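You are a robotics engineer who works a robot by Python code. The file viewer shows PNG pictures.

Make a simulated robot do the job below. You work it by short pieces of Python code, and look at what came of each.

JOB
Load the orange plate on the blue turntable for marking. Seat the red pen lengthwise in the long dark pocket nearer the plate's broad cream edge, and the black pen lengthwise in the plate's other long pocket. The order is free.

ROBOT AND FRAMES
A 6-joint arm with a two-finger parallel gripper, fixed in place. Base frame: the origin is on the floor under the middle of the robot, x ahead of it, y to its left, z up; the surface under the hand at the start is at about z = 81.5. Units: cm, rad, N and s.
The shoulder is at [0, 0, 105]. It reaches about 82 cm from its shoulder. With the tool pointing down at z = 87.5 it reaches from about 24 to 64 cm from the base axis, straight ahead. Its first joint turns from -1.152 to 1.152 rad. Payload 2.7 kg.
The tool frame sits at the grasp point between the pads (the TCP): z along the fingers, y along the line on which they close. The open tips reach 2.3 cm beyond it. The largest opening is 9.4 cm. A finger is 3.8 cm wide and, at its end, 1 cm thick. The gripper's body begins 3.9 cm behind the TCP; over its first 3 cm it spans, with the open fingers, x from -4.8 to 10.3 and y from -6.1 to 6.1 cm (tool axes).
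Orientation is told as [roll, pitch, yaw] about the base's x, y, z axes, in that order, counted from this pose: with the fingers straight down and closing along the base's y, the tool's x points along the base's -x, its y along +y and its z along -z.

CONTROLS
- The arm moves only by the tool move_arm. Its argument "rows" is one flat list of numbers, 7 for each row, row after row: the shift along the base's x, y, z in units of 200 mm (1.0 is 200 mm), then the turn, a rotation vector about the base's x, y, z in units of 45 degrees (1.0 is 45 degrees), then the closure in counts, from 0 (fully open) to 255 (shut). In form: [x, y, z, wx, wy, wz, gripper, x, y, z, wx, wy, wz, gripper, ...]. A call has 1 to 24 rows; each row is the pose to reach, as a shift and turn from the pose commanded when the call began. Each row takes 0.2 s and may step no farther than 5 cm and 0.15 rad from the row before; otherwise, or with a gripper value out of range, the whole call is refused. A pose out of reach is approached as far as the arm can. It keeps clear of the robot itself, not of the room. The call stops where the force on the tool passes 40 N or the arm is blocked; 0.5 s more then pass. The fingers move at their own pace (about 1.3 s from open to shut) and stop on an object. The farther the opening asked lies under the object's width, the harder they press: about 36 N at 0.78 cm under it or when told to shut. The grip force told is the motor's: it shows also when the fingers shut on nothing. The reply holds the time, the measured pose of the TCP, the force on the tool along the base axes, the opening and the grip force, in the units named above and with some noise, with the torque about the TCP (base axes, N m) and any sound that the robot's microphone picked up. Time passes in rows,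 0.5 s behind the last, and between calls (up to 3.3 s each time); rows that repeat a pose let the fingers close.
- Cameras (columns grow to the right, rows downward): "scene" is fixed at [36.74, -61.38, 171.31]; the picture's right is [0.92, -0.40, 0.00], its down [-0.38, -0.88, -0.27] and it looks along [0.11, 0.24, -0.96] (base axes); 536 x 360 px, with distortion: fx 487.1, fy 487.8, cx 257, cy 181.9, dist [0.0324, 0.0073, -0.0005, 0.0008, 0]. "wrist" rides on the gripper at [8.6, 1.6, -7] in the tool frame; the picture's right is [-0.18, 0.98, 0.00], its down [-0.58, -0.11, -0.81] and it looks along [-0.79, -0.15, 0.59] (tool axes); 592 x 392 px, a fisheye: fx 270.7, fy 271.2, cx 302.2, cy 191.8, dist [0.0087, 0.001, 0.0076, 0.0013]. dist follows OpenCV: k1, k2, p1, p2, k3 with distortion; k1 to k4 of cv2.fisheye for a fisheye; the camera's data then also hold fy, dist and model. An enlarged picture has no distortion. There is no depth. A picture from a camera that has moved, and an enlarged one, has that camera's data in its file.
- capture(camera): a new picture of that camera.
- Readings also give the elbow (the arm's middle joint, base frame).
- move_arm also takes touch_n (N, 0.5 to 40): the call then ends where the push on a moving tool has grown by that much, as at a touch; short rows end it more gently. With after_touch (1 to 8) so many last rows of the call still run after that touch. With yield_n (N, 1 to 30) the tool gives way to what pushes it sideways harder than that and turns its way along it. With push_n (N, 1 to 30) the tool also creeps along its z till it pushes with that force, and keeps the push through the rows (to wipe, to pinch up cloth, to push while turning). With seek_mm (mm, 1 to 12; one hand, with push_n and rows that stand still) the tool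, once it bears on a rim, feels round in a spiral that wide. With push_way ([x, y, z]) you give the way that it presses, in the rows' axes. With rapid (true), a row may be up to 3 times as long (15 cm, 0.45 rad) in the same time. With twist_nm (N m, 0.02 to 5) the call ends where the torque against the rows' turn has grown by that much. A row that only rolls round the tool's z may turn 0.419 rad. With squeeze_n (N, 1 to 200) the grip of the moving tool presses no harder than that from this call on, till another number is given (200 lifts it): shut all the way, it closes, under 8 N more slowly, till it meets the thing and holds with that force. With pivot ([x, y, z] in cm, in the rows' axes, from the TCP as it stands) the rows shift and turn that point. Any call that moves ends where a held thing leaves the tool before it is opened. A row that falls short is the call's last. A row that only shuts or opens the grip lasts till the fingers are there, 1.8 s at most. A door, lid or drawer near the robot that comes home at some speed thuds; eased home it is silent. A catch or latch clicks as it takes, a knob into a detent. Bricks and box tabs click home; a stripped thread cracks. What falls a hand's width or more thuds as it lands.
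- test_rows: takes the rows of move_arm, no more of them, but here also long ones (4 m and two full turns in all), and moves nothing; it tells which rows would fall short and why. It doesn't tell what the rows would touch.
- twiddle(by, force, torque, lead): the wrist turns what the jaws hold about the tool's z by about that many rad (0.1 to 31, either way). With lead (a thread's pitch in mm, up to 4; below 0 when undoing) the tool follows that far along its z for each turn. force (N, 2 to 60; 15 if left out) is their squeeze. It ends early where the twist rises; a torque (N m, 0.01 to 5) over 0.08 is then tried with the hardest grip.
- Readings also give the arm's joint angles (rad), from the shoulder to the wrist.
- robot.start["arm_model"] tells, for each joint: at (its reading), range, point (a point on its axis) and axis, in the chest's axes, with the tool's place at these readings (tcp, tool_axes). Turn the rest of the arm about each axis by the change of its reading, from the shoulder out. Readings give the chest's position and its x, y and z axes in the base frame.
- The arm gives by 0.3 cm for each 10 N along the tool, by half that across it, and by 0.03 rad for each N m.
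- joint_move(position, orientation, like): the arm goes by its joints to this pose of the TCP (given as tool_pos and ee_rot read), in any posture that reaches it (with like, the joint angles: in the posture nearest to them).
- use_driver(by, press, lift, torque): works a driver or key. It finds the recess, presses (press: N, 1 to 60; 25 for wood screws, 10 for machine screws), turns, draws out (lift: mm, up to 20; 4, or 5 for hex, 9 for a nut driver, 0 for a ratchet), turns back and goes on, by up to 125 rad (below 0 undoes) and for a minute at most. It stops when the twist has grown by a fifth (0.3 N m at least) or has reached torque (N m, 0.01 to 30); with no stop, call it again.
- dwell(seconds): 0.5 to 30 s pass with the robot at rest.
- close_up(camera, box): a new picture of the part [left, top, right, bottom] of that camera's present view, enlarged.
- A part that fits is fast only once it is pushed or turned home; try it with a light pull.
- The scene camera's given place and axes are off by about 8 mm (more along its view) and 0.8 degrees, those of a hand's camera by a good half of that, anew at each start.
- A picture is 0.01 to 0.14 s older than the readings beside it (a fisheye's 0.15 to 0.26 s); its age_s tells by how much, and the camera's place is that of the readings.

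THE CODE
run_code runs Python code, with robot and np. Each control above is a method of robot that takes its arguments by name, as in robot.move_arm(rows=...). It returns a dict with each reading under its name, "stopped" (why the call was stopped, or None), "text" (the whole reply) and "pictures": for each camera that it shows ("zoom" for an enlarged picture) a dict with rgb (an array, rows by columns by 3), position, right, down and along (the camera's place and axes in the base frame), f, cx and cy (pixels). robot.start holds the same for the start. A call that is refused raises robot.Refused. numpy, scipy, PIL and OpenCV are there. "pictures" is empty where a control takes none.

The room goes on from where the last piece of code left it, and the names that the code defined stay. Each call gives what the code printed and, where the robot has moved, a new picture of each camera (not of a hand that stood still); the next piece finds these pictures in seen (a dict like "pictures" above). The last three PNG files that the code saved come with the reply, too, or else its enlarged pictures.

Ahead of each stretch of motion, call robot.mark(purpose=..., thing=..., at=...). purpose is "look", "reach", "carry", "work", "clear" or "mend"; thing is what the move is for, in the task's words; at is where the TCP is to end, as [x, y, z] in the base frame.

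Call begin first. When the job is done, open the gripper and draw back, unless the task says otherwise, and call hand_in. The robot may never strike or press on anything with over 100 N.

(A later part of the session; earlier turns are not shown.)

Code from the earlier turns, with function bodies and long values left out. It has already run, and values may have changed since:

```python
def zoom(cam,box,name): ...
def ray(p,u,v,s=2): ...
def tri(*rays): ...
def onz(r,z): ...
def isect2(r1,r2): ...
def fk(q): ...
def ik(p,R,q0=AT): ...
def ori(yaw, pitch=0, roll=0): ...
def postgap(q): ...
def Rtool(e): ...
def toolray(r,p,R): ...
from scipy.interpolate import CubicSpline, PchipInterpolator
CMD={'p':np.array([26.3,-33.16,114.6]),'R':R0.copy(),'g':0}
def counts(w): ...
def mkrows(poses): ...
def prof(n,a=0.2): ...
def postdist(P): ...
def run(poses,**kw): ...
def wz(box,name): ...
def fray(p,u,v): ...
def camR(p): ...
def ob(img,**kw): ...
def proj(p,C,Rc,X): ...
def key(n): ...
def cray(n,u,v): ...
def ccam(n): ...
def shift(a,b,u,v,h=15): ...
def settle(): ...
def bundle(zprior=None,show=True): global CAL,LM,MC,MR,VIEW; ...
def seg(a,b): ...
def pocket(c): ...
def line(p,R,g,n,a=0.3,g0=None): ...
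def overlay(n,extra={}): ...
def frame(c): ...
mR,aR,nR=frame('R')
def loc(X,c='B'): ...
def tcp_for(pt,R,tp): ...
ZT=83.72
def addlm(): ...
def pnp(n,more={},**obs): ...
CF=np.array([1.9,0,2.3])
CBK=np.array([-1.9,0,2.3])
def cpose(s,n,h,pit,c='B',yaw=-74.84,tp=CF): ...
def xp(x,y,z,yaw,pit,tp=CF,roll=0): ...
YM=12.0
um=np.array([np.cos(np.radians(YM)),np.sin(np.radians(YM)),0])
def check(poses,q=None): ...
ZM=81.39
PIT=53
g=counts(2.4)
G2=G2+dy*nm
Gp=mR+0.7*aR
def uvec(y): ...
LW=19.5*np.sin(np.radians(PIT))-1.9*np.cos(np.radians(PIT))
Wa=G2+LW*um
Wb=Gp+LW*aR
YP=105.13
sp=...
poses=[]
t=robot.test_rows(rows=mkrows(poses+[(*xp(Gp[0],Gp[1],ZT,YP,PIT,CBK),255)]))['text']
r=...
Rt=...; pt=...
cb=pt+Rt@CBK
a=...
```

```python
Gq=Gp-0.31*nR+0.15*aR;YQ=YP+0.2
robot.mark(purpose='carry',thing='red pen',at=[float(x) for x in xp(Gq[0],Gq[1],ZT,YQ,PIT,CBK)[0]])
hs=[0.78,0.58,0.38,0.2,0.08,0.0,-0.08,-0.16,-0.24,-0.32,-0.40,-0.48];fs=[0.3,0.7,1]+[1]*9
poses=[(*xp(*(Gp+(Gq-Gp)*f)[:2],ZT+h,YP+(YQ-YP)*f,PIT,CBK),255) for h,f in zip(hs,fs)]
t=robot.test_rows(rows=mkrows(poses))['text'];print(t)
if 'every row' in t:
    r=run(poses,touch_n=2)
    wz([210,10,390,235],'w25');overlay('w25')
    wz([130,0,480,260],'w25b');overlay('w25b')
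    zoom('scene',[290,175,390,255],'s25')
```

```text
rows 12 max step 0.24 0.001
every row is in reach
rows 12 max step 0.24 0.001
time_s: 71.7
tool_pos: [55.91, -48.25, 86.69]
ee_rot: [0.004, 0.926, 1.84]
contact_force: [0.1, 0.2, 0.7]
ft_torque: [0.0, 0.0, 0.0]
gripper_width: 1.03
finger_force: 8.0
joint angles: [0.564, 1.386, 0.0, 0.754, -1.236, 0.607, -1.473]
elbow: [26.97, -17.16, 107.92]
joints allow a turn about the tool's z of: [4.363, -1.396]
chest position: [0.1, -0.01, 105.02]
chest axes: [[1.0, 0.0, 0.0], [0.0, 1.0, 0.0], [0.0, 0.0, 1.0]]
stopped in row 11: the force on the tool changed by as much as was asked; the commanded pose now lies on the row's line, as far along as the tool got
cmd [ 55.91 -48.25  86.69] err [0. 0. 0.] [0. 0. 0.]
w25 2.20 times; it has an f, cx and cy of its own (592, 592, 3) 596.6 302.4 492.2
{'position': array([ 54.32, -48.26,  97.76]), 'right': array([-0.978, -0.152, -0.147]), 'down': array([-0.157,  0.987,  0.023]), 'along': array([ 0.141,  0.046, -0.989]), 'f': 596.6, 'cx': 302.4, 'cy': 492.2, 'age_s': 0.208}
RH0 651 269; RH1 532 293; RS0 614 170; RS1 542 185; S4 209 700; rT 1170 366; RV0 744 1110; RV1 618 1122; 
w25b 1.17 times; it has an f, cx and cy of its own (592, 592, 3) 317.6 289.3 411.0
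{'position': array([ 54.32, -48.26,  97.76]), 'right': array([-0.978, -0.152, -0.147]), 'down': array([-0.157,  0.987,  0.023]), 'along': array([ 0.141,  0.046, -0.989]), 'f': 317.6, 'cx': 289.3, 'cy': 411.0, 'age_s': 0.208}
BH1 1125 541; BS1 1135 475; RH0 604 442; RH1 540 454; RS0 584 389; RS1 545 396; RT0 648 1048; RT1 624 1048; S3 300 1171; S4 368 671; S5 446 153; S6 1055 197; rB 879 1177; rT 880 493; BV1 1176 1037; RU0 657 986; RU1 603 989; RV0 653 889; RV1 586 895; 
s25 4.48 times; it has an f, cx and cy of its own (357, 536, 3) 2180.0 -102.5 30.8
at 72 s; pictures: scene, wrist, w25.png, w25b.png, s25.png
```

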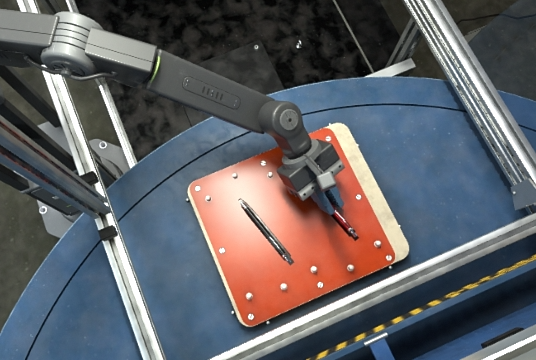

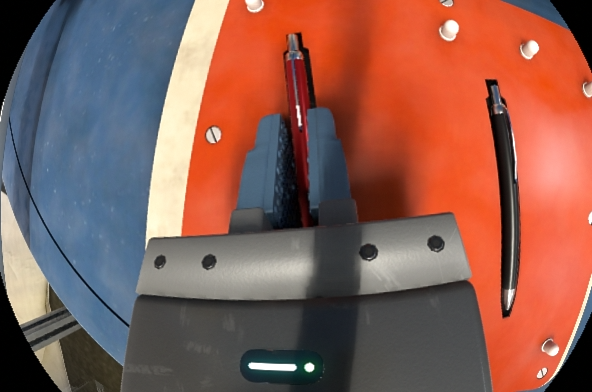

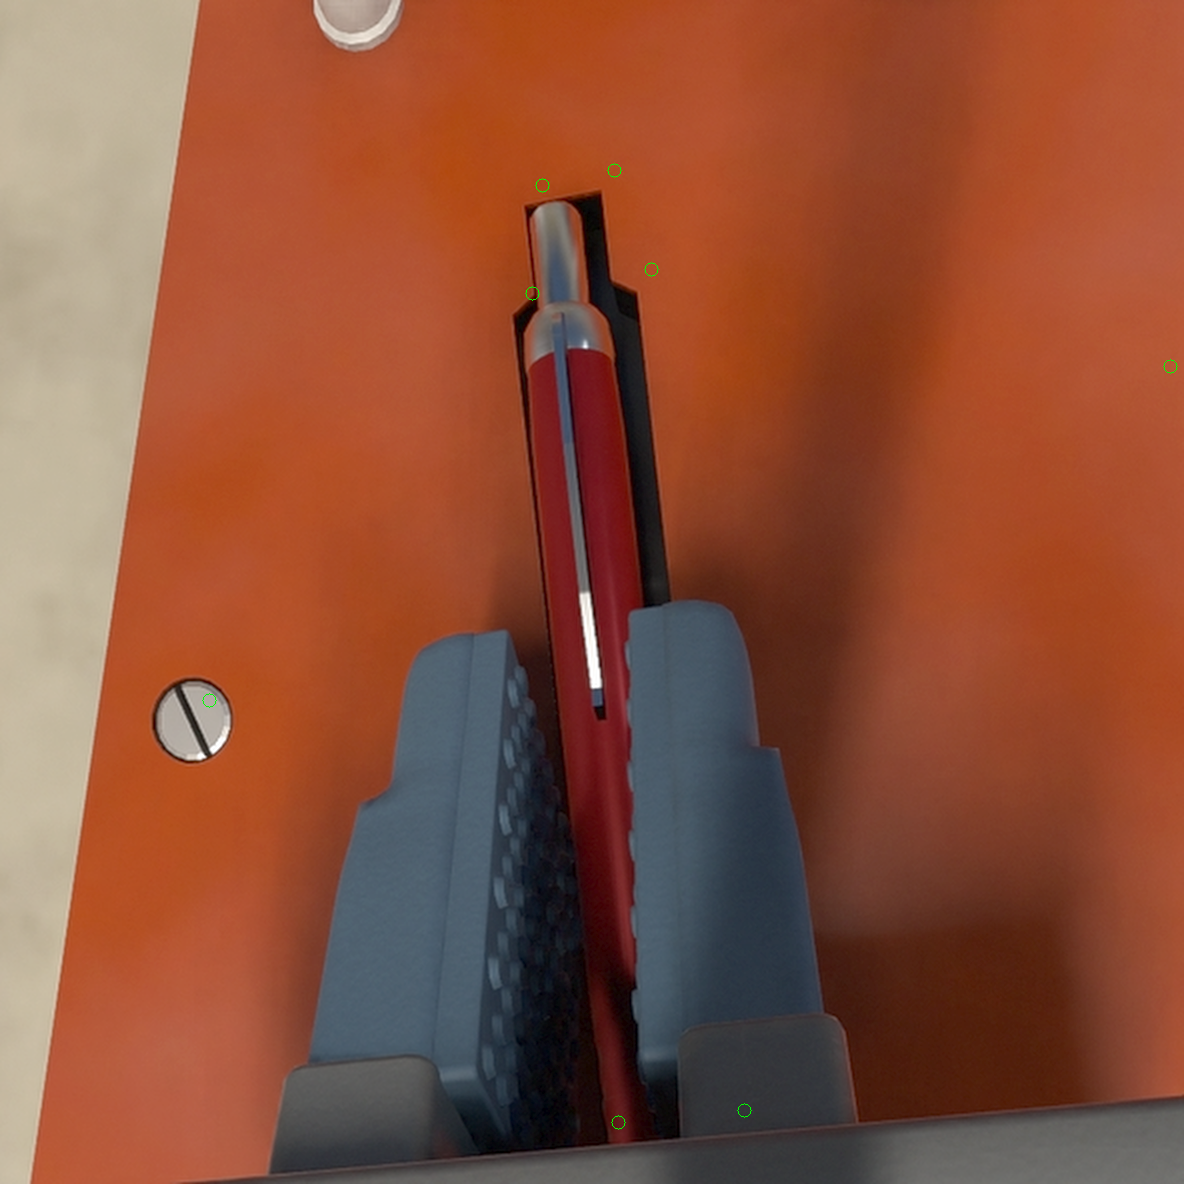

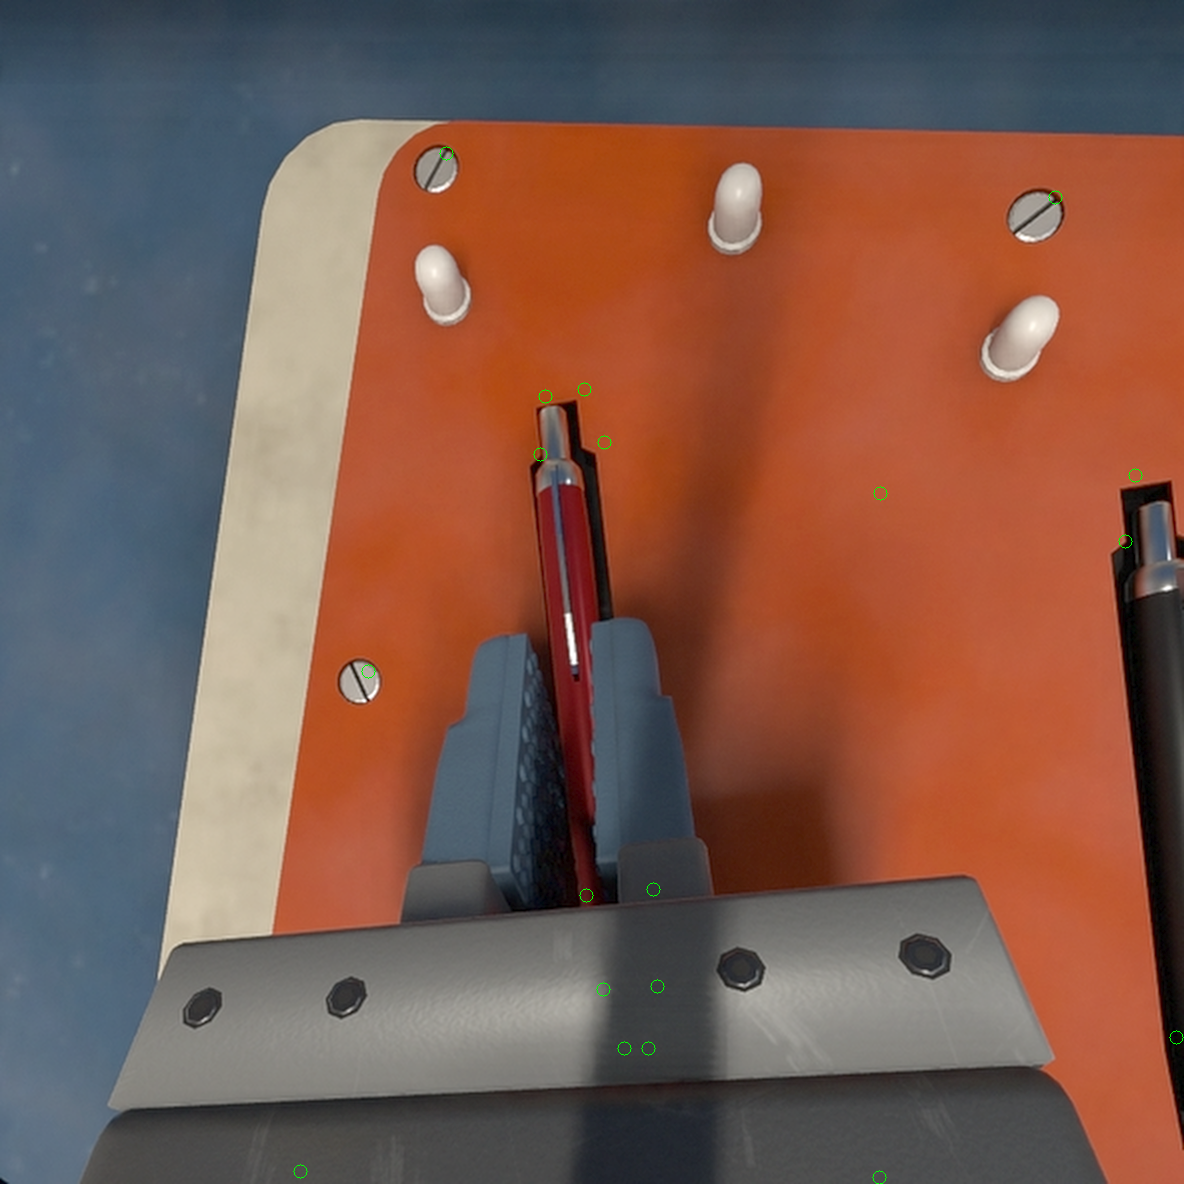

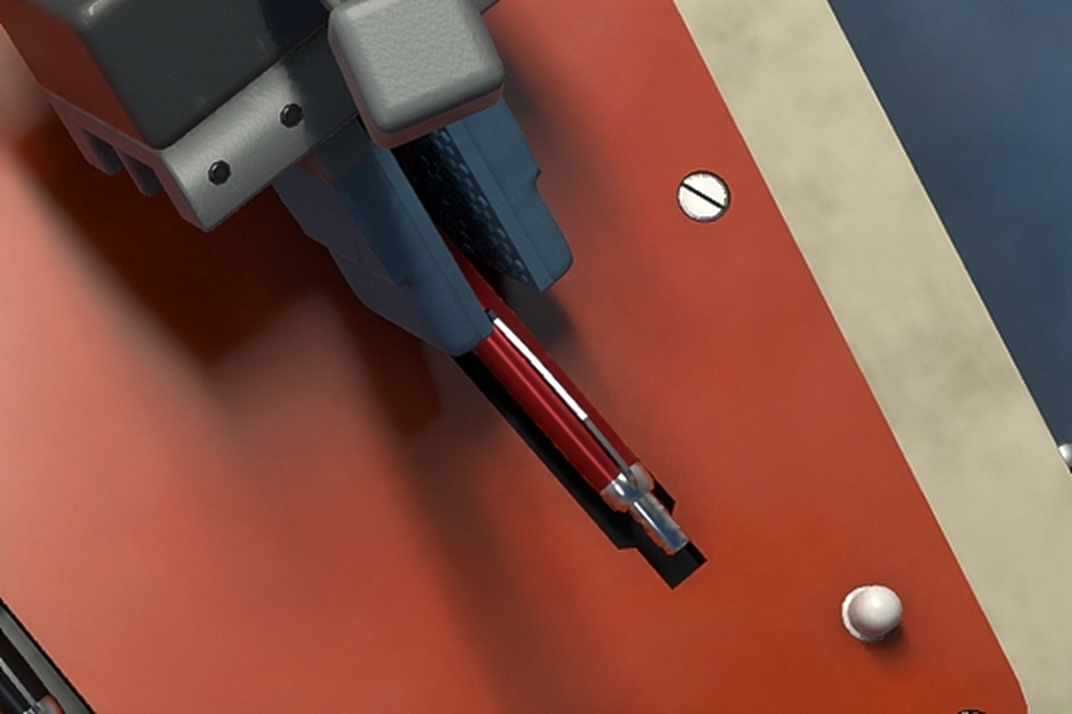

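```python
pt,Rt=pnp('w25',more={'w25b':dict(S5=(436,168),S6=(1035,215),BS0=(1171,481),BS1=(1120,490),BH1=(1111,554))},RS0=(601,191),RS1=(525,206),RH1=(513,315),RH0=(637,291),S4=(192,721))
cb=pt+Rt@CBK;print('corner',loc(cb,'R'),'front',loc(pt+Rt@CF,'R'))
for a,b in [((552,205),(680,546)),((571,366),(624,481)),((600,712),(490,313))]:
    X,e=tri(cray('w25',*a),cray('s25',*b));print(loc(X,'R'),e)
for uv in [(552,205),(571,366),(595,600)]: print(loc(onz(cray('w25',*uv),cb[2]+0.53),'R'))
```

```text
res [-3.8  2.   0.2  0.8  2.1 -0.1 -2.7  0.5  0.7 -2.5  1.1 -1.4  4.8 -1.  -0.4 -0.1  0.2 -0.8 -0.1  0.2] corr [ 0.095 -0.169 -0.021  0.004  0.007  0.001]
tool [ 55.803 -48.385  86.676] read [ 55.91 -48.25  86.69] rpy [  0.722  53.032 105.734]
corner [ 0.752 -0.042  0.11 ] front [-1.533 -0.066  3.146]
[-7.008 -0.022  0.773] [0.01, 0.01]
[-5.314 -0.079  0.452] [0.03, 0.03]
[-1.063 -0.113  1.077] [0.02, 0.02]
[-7.1   -0.047  0.64 ]
[-5.206 -0.034  0.64 ]
[-2.457 -0.056  0.64 ]
at 72 s; pictures: none, as the robot has not moved
```

```python
CMD['p'],CMD['R']=xp(Gq[0],Gq[1],ZT-0.2,YQ,PIT,CBK)
END=CMD['p']+np.array([-7,12,15.])
robot.mark(purpose='clear',thing='red pen',at=[float(x) for x in END])
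a=(CMD['p']+[0,0,0.04],CMD['R'])
r=run([(*a,255),(*a,counts(2.6))])
wz([210,10,390,235],'w26')
zoom('scene',[290,175,390,255],'s26')
```

```text
rows 2 max step 0.04 0
time_s: 72.7
tool_pos: [55.91, -48.25, 86.69]
ee_rot: [0.004, 0.926, 1.84]
contact_force: [-1.3, 0.6, 0.0]
ft_torque: [0.0, -0.01, 0.0]
gripper_width: 2.55
finger_force: 0.0
joint angles: [0.564, 1.386, 0.0, 0.756, -1.236, 0.606, -1.473]
elbow: [26.97, -17.16, 107.92]
joints allow a turn about the tool's z of: [4.363, -1.396]
chest position: [0.1, -0.01, 105.02]
chest axes: [[1.0, 0.0, 0.0], [0.0, 1.0, 0.0], [0.0, 0.0, 1.0]]
cmd [ 56.014 -48.228  86.462] err [-0.104 -0.022  0.228] [-0.09   0.118 -0.089]
w26 2.20 times; it has an f, cx and cy of its own (592, 592, 3) 596.6 302.4 492.2
{'position': array([ 54.32, -48.26,  97.76]), 'right': array([-0.978, -0.152, -0.147]), 'down': array([-0.157,  0.987,  0.023]), 'along': array([ 0.141,  0.046, -0.989]), 'f': 596.6, 'cx': 302.4, 'cy': 492.2, 'age_s': 0.199}
s26 4.48 times; it has an f, cx and cy of its own (357, 536, 3) 2180.0 -102.5 30.8
at 73 s; pictures: scene, wrist, w26.png, s26.png
```

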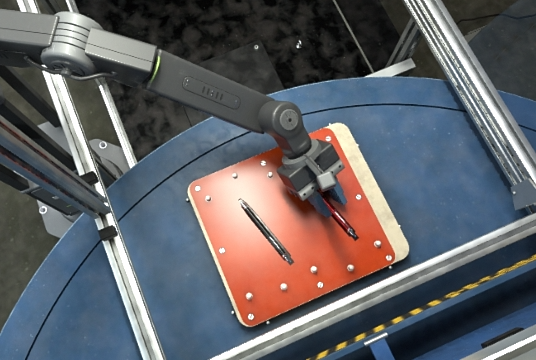

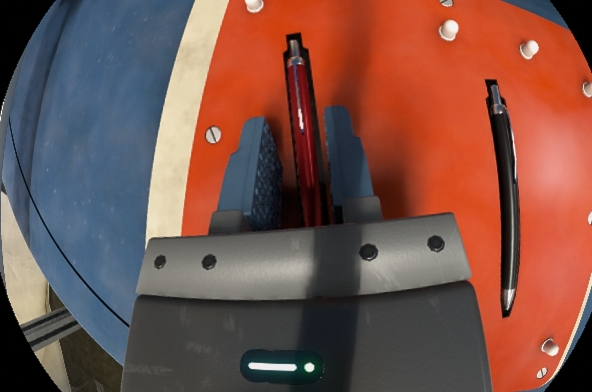

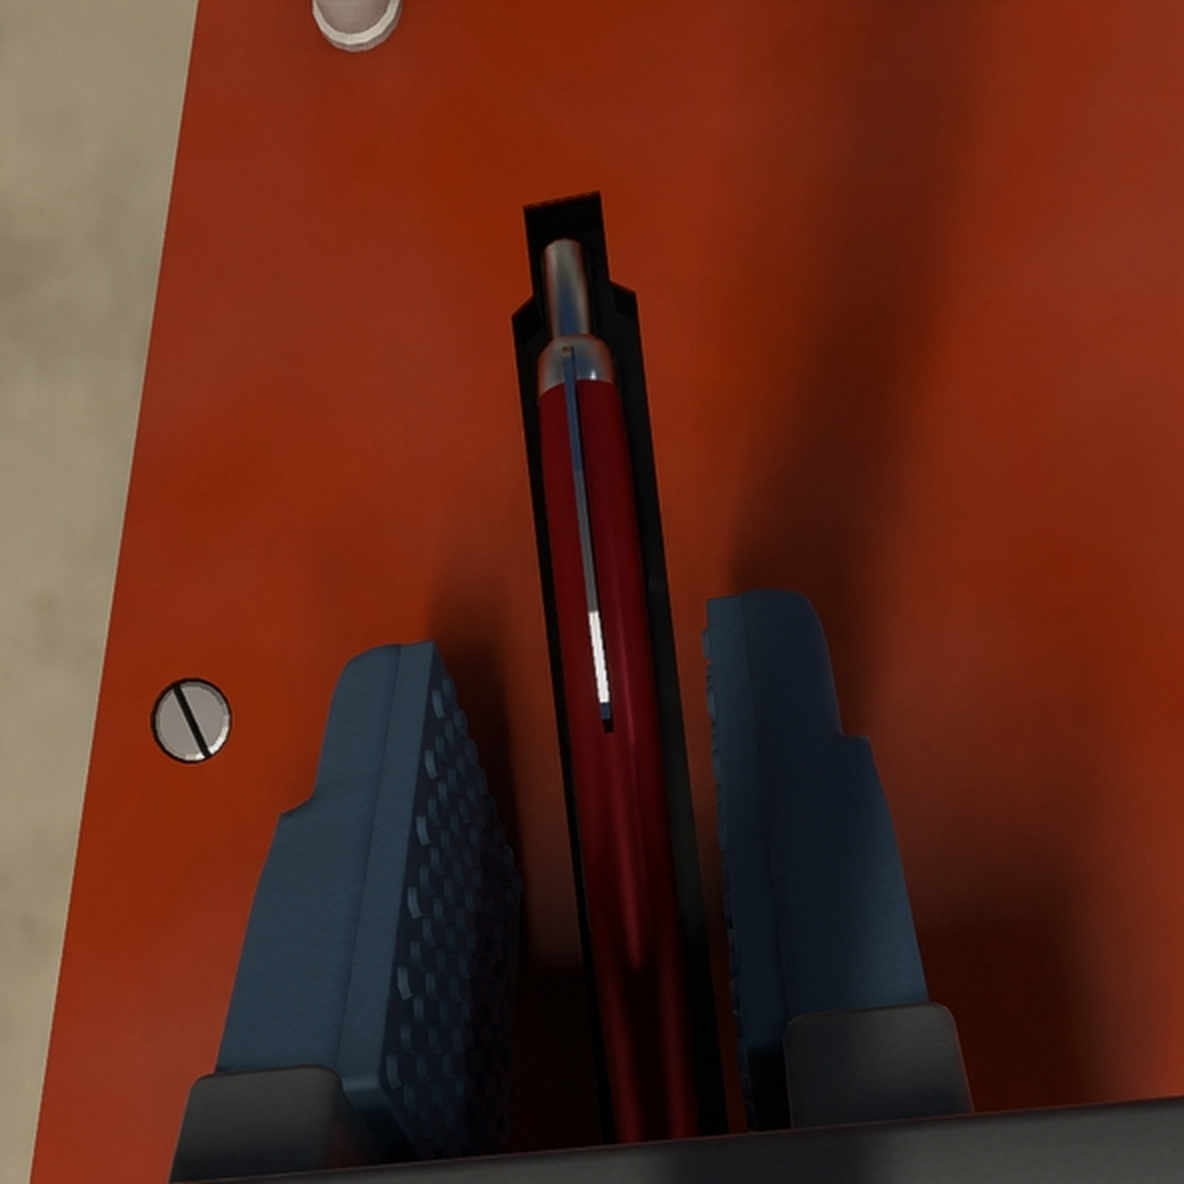

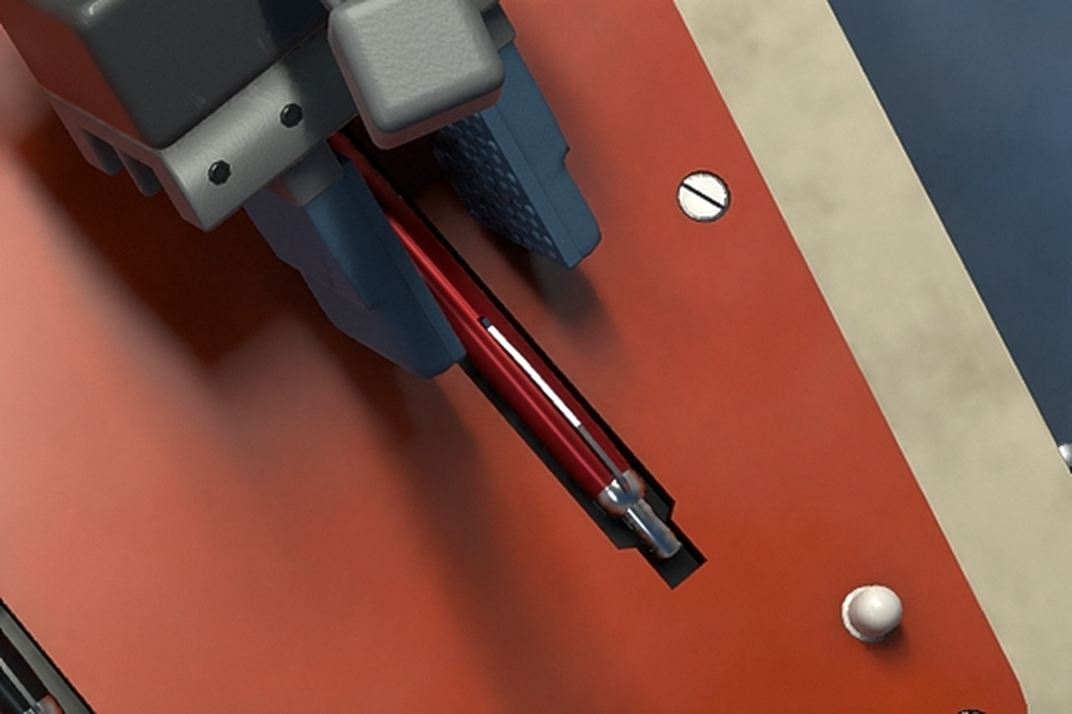

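```python
c=CMD['p'].copy()
sp=PchipInterpolator([0,0.18,1],np.array([[*c,PIT,CMD['g']],[*(c+[-0.5,1.2,3.5]),PIT,CMD['g']-25],[*END,45,0]]))
poses=[(k[:3],ori(YQ,k[3]),float(np.clip(k[4],0,255))) for k in sp(prof(10,0.3))]
check(poses[1::2]);t=robot.test_rows(rows=mkrows(poses))['text'];print(t)
if 'every row' in t:
    r=run(poses);settle()
    zoom('scene',[228,165,372,272],'s27')
    wz([170,0,420,190],'w27');overlay('w27')
```

```text
[ 55.8 -47.7  88.4] [ 0.56  1.32  0.    0.84 -1.26  0.6  -1.44] 0.0 reach 62.8 gap 17.5 cam [ 54.2 -47.7  99.5]
[ 54.7 -45.4  92.9] [ 0.54  1.13  0.    1.08 -1.3   0.6  -1.37] 0.0 reach 60.4 gap 18.2 cam [ 53.1 -45.6 104. ]
[ 52.7 -42.   97.2] [ 0.51  0.93  0.    1.3  -1.26  0.61 -1.37] 0.0 reach 57.3 gap 19.3 cam [ 51.2 -42.6 108.3]
[ 50.1 -37.9 100.5] [ 0.47  0.75  0.    1.49 -1.16  0.63 -1.41] 0.0 reach 54.0 gap 20.7 cam [ 48.8 -39.2 111.5]
[ 49.  -36.2 101.4] [ 0.45  0.69  0.    1.56 -1.12  0.63 -1.44] 0.0 reach 52.6 gap 21.3 cam [ 47.8 -37.8 112.4]
rows 10 max step 3.1 0.032
every row is in reach
rows 10 max step 3.1 0.032
time_s: 75.1
tool_pos: [48.85, -36.34, 101.58]
ee_rot: [-0.001, 0.79, 1.834]
contact_force: [-0.3, 0.2, -0.5]
ft_torque: [-0.02, 0.01, 0.0]
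gripper_width: 9.23
finger_force: 0.0
joint angles: [0.452, 0.681, 0.0, 1.566, -1.119, 0.637, -1.431]
elbow: [19.94, -9.5, 128.1]
joints allow a turn about the tool's z of: [4.363, -1.571]
chest position: [0.1, -0.01, 105.02]
chest axes: [[1.0, 0.0, 0.0], [0.0, 1.0, 0.0], [0.0, 0.0, 1.0]]
cmd [ 49.014 -36.228 101.422] err [-0.164 -0.112  0.158] [-0.244 -0.108 -0.209]
{'time_s': 75.6, 'tool_pos': [48.87, -36.36, 101.57], 'ee_rot': [0.001, 0.79, 1.834], 'contact_force': [0.3, 0.0, -0.2], 'gripper_width': 9.23, 'finger_force': 0.0}
s27 3.35 times; it has an f, cx and cy of its own (357, 536, 3) 1630.3 124.3 56.4
w27 1.80 times; it has an f, cx and cy of its own (592, 592, 3) 488.1 316.1 526.4
{'position': array([ 47.62, -37.9 , 112.56]), 'right': array([-0.983, -0.129, -0.131]), 'down': array([-0.149,  0.977,  0.155]), 'along': array([ 0.108,  0.172, -0.979]), 'f': 488.1, 'cx': 316.1, 'cy': 526.4, 'age_s': 0.185}
BH0 976 242; BH1 916 255; BS0 960 190; BS1 923 198; BT0 1000 785; BT1 979 788; RH0 514 180; RH1 462 194; RS0 496 132; RS1 465 139; RT0 569 707; RT1 550 709; S1 1181 993; S2 723 916; S3 298 840; S4 328 399; bB 1153 829; bT 1181 247; rB 734 775; rT 725 216; BU0 1008 732; BU1 962 739; BV0 1008 648; BV1 950 658; RU0 573 655; RU1 532 662; RV0 568 574; RV1 516 584;
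at 76 s; pictures: scene, wrist, s27.png, w27.png
```

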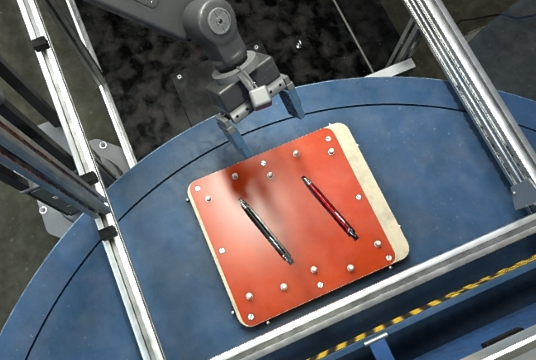

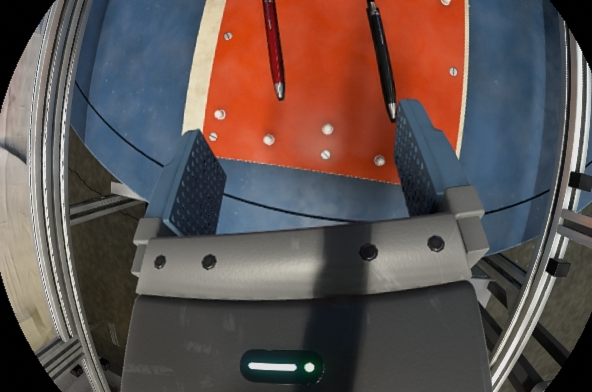

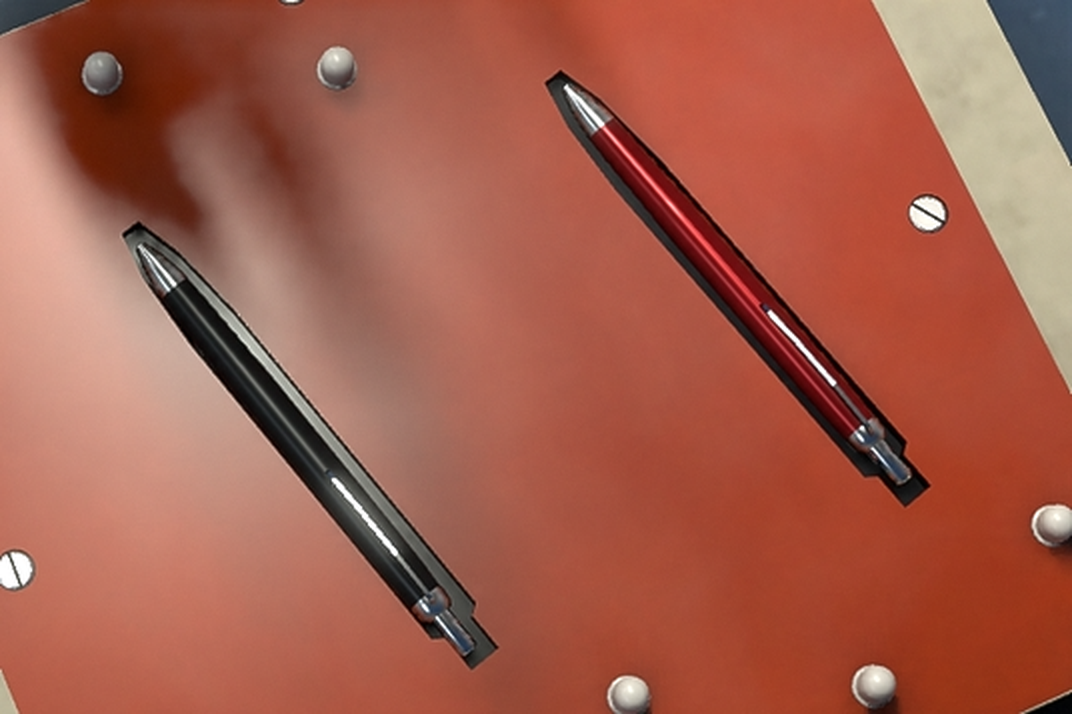

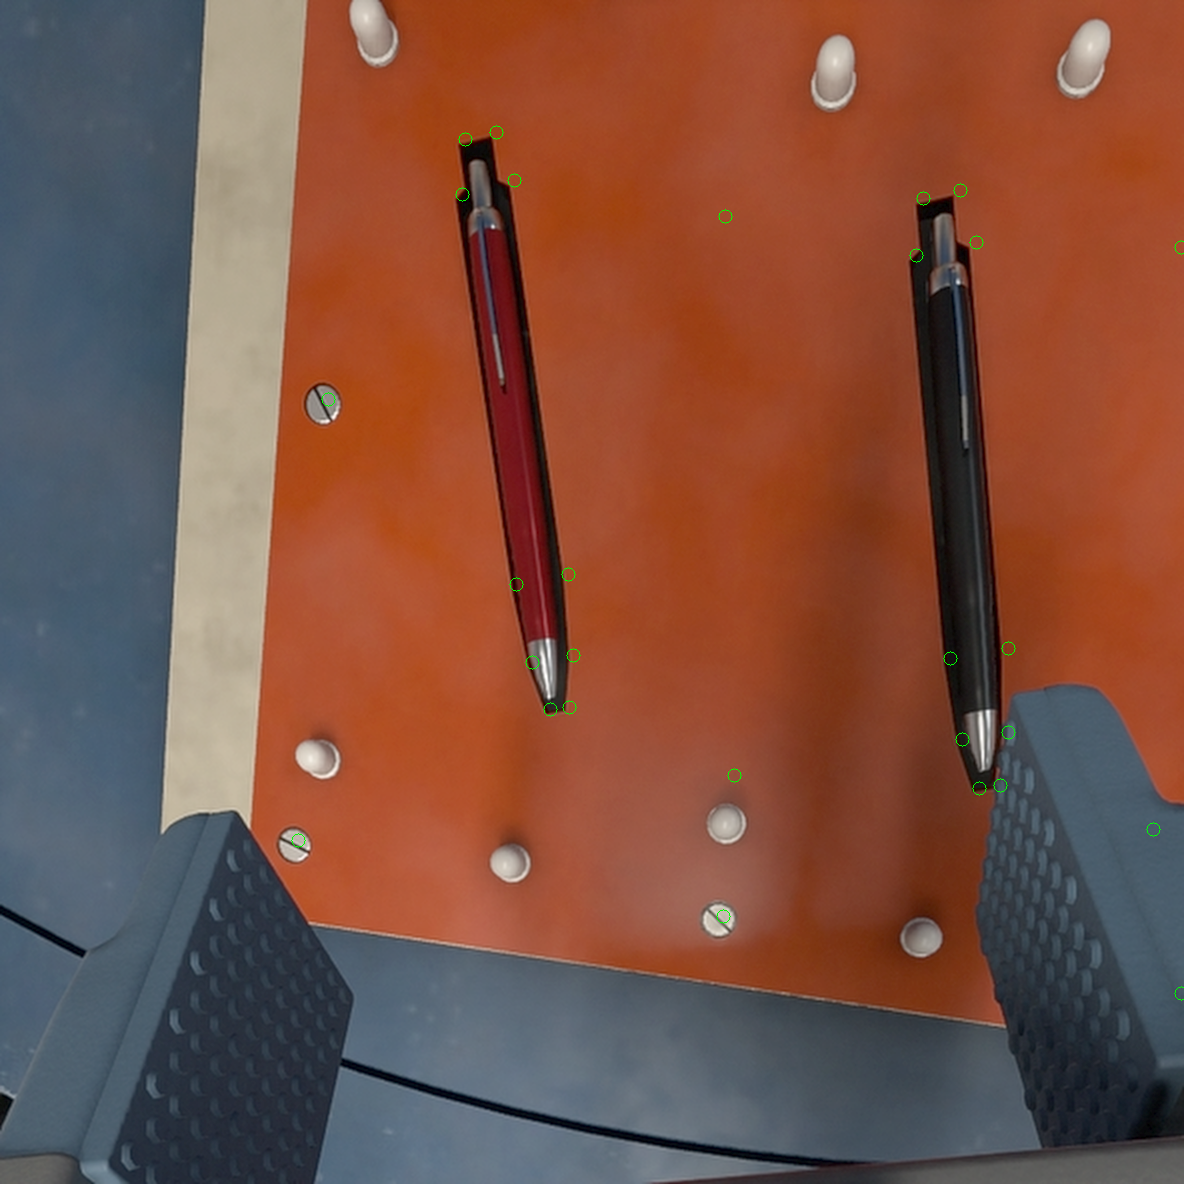

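```python
_=pnp('w27',RS0=(491,136),RS1=(458,143),BS0=(953,196),BS1=(916,203),S4=(322,404),S3=(294,845),S2=(718,920),RH0=(510,185),BH1=(909,261))
for n,c_,a,b in [('red tip','R',(552,699),(566,86)),('red button','R',(477,161),(904,479)),('black tip','B',(984,770),(141,246)),('black button','B',(943,215),(467,652))]:
    X,e=tri(cray('w27',*a),cray('s27',*b));print(n,loc(X,c_),e)
```

```text
res [-0.5  0.7  0.8  1.4  0.4 -0.8  0.6  0.7  0.6 -1.  -0.8 -0.6  0.1 -0.6 -1.4  0.2  0.6 -0.7] corr [ 0.066 -0.077 -0.016  0.001  0.002  0.001]
tool [ 48.789 -36.462 101.531] read [ 48.87 -36.36 101.57] rpy [  0.18   45.225 105.037]
red tip [ 7.148 -0.085 -0.133] [0.05, 0.05]
red button [-6.976  0.015  0.109] [0.01, 0.01]
black tip [ 7.     0.068 -0.075] [0.01, 0.01]
black button [-7.134  0.211 -0.004] [0.05, 0.05]
at 76 s; pictures: none, as the robot has not moved
```

Request:
hand_in()

```text
Handed in.
```

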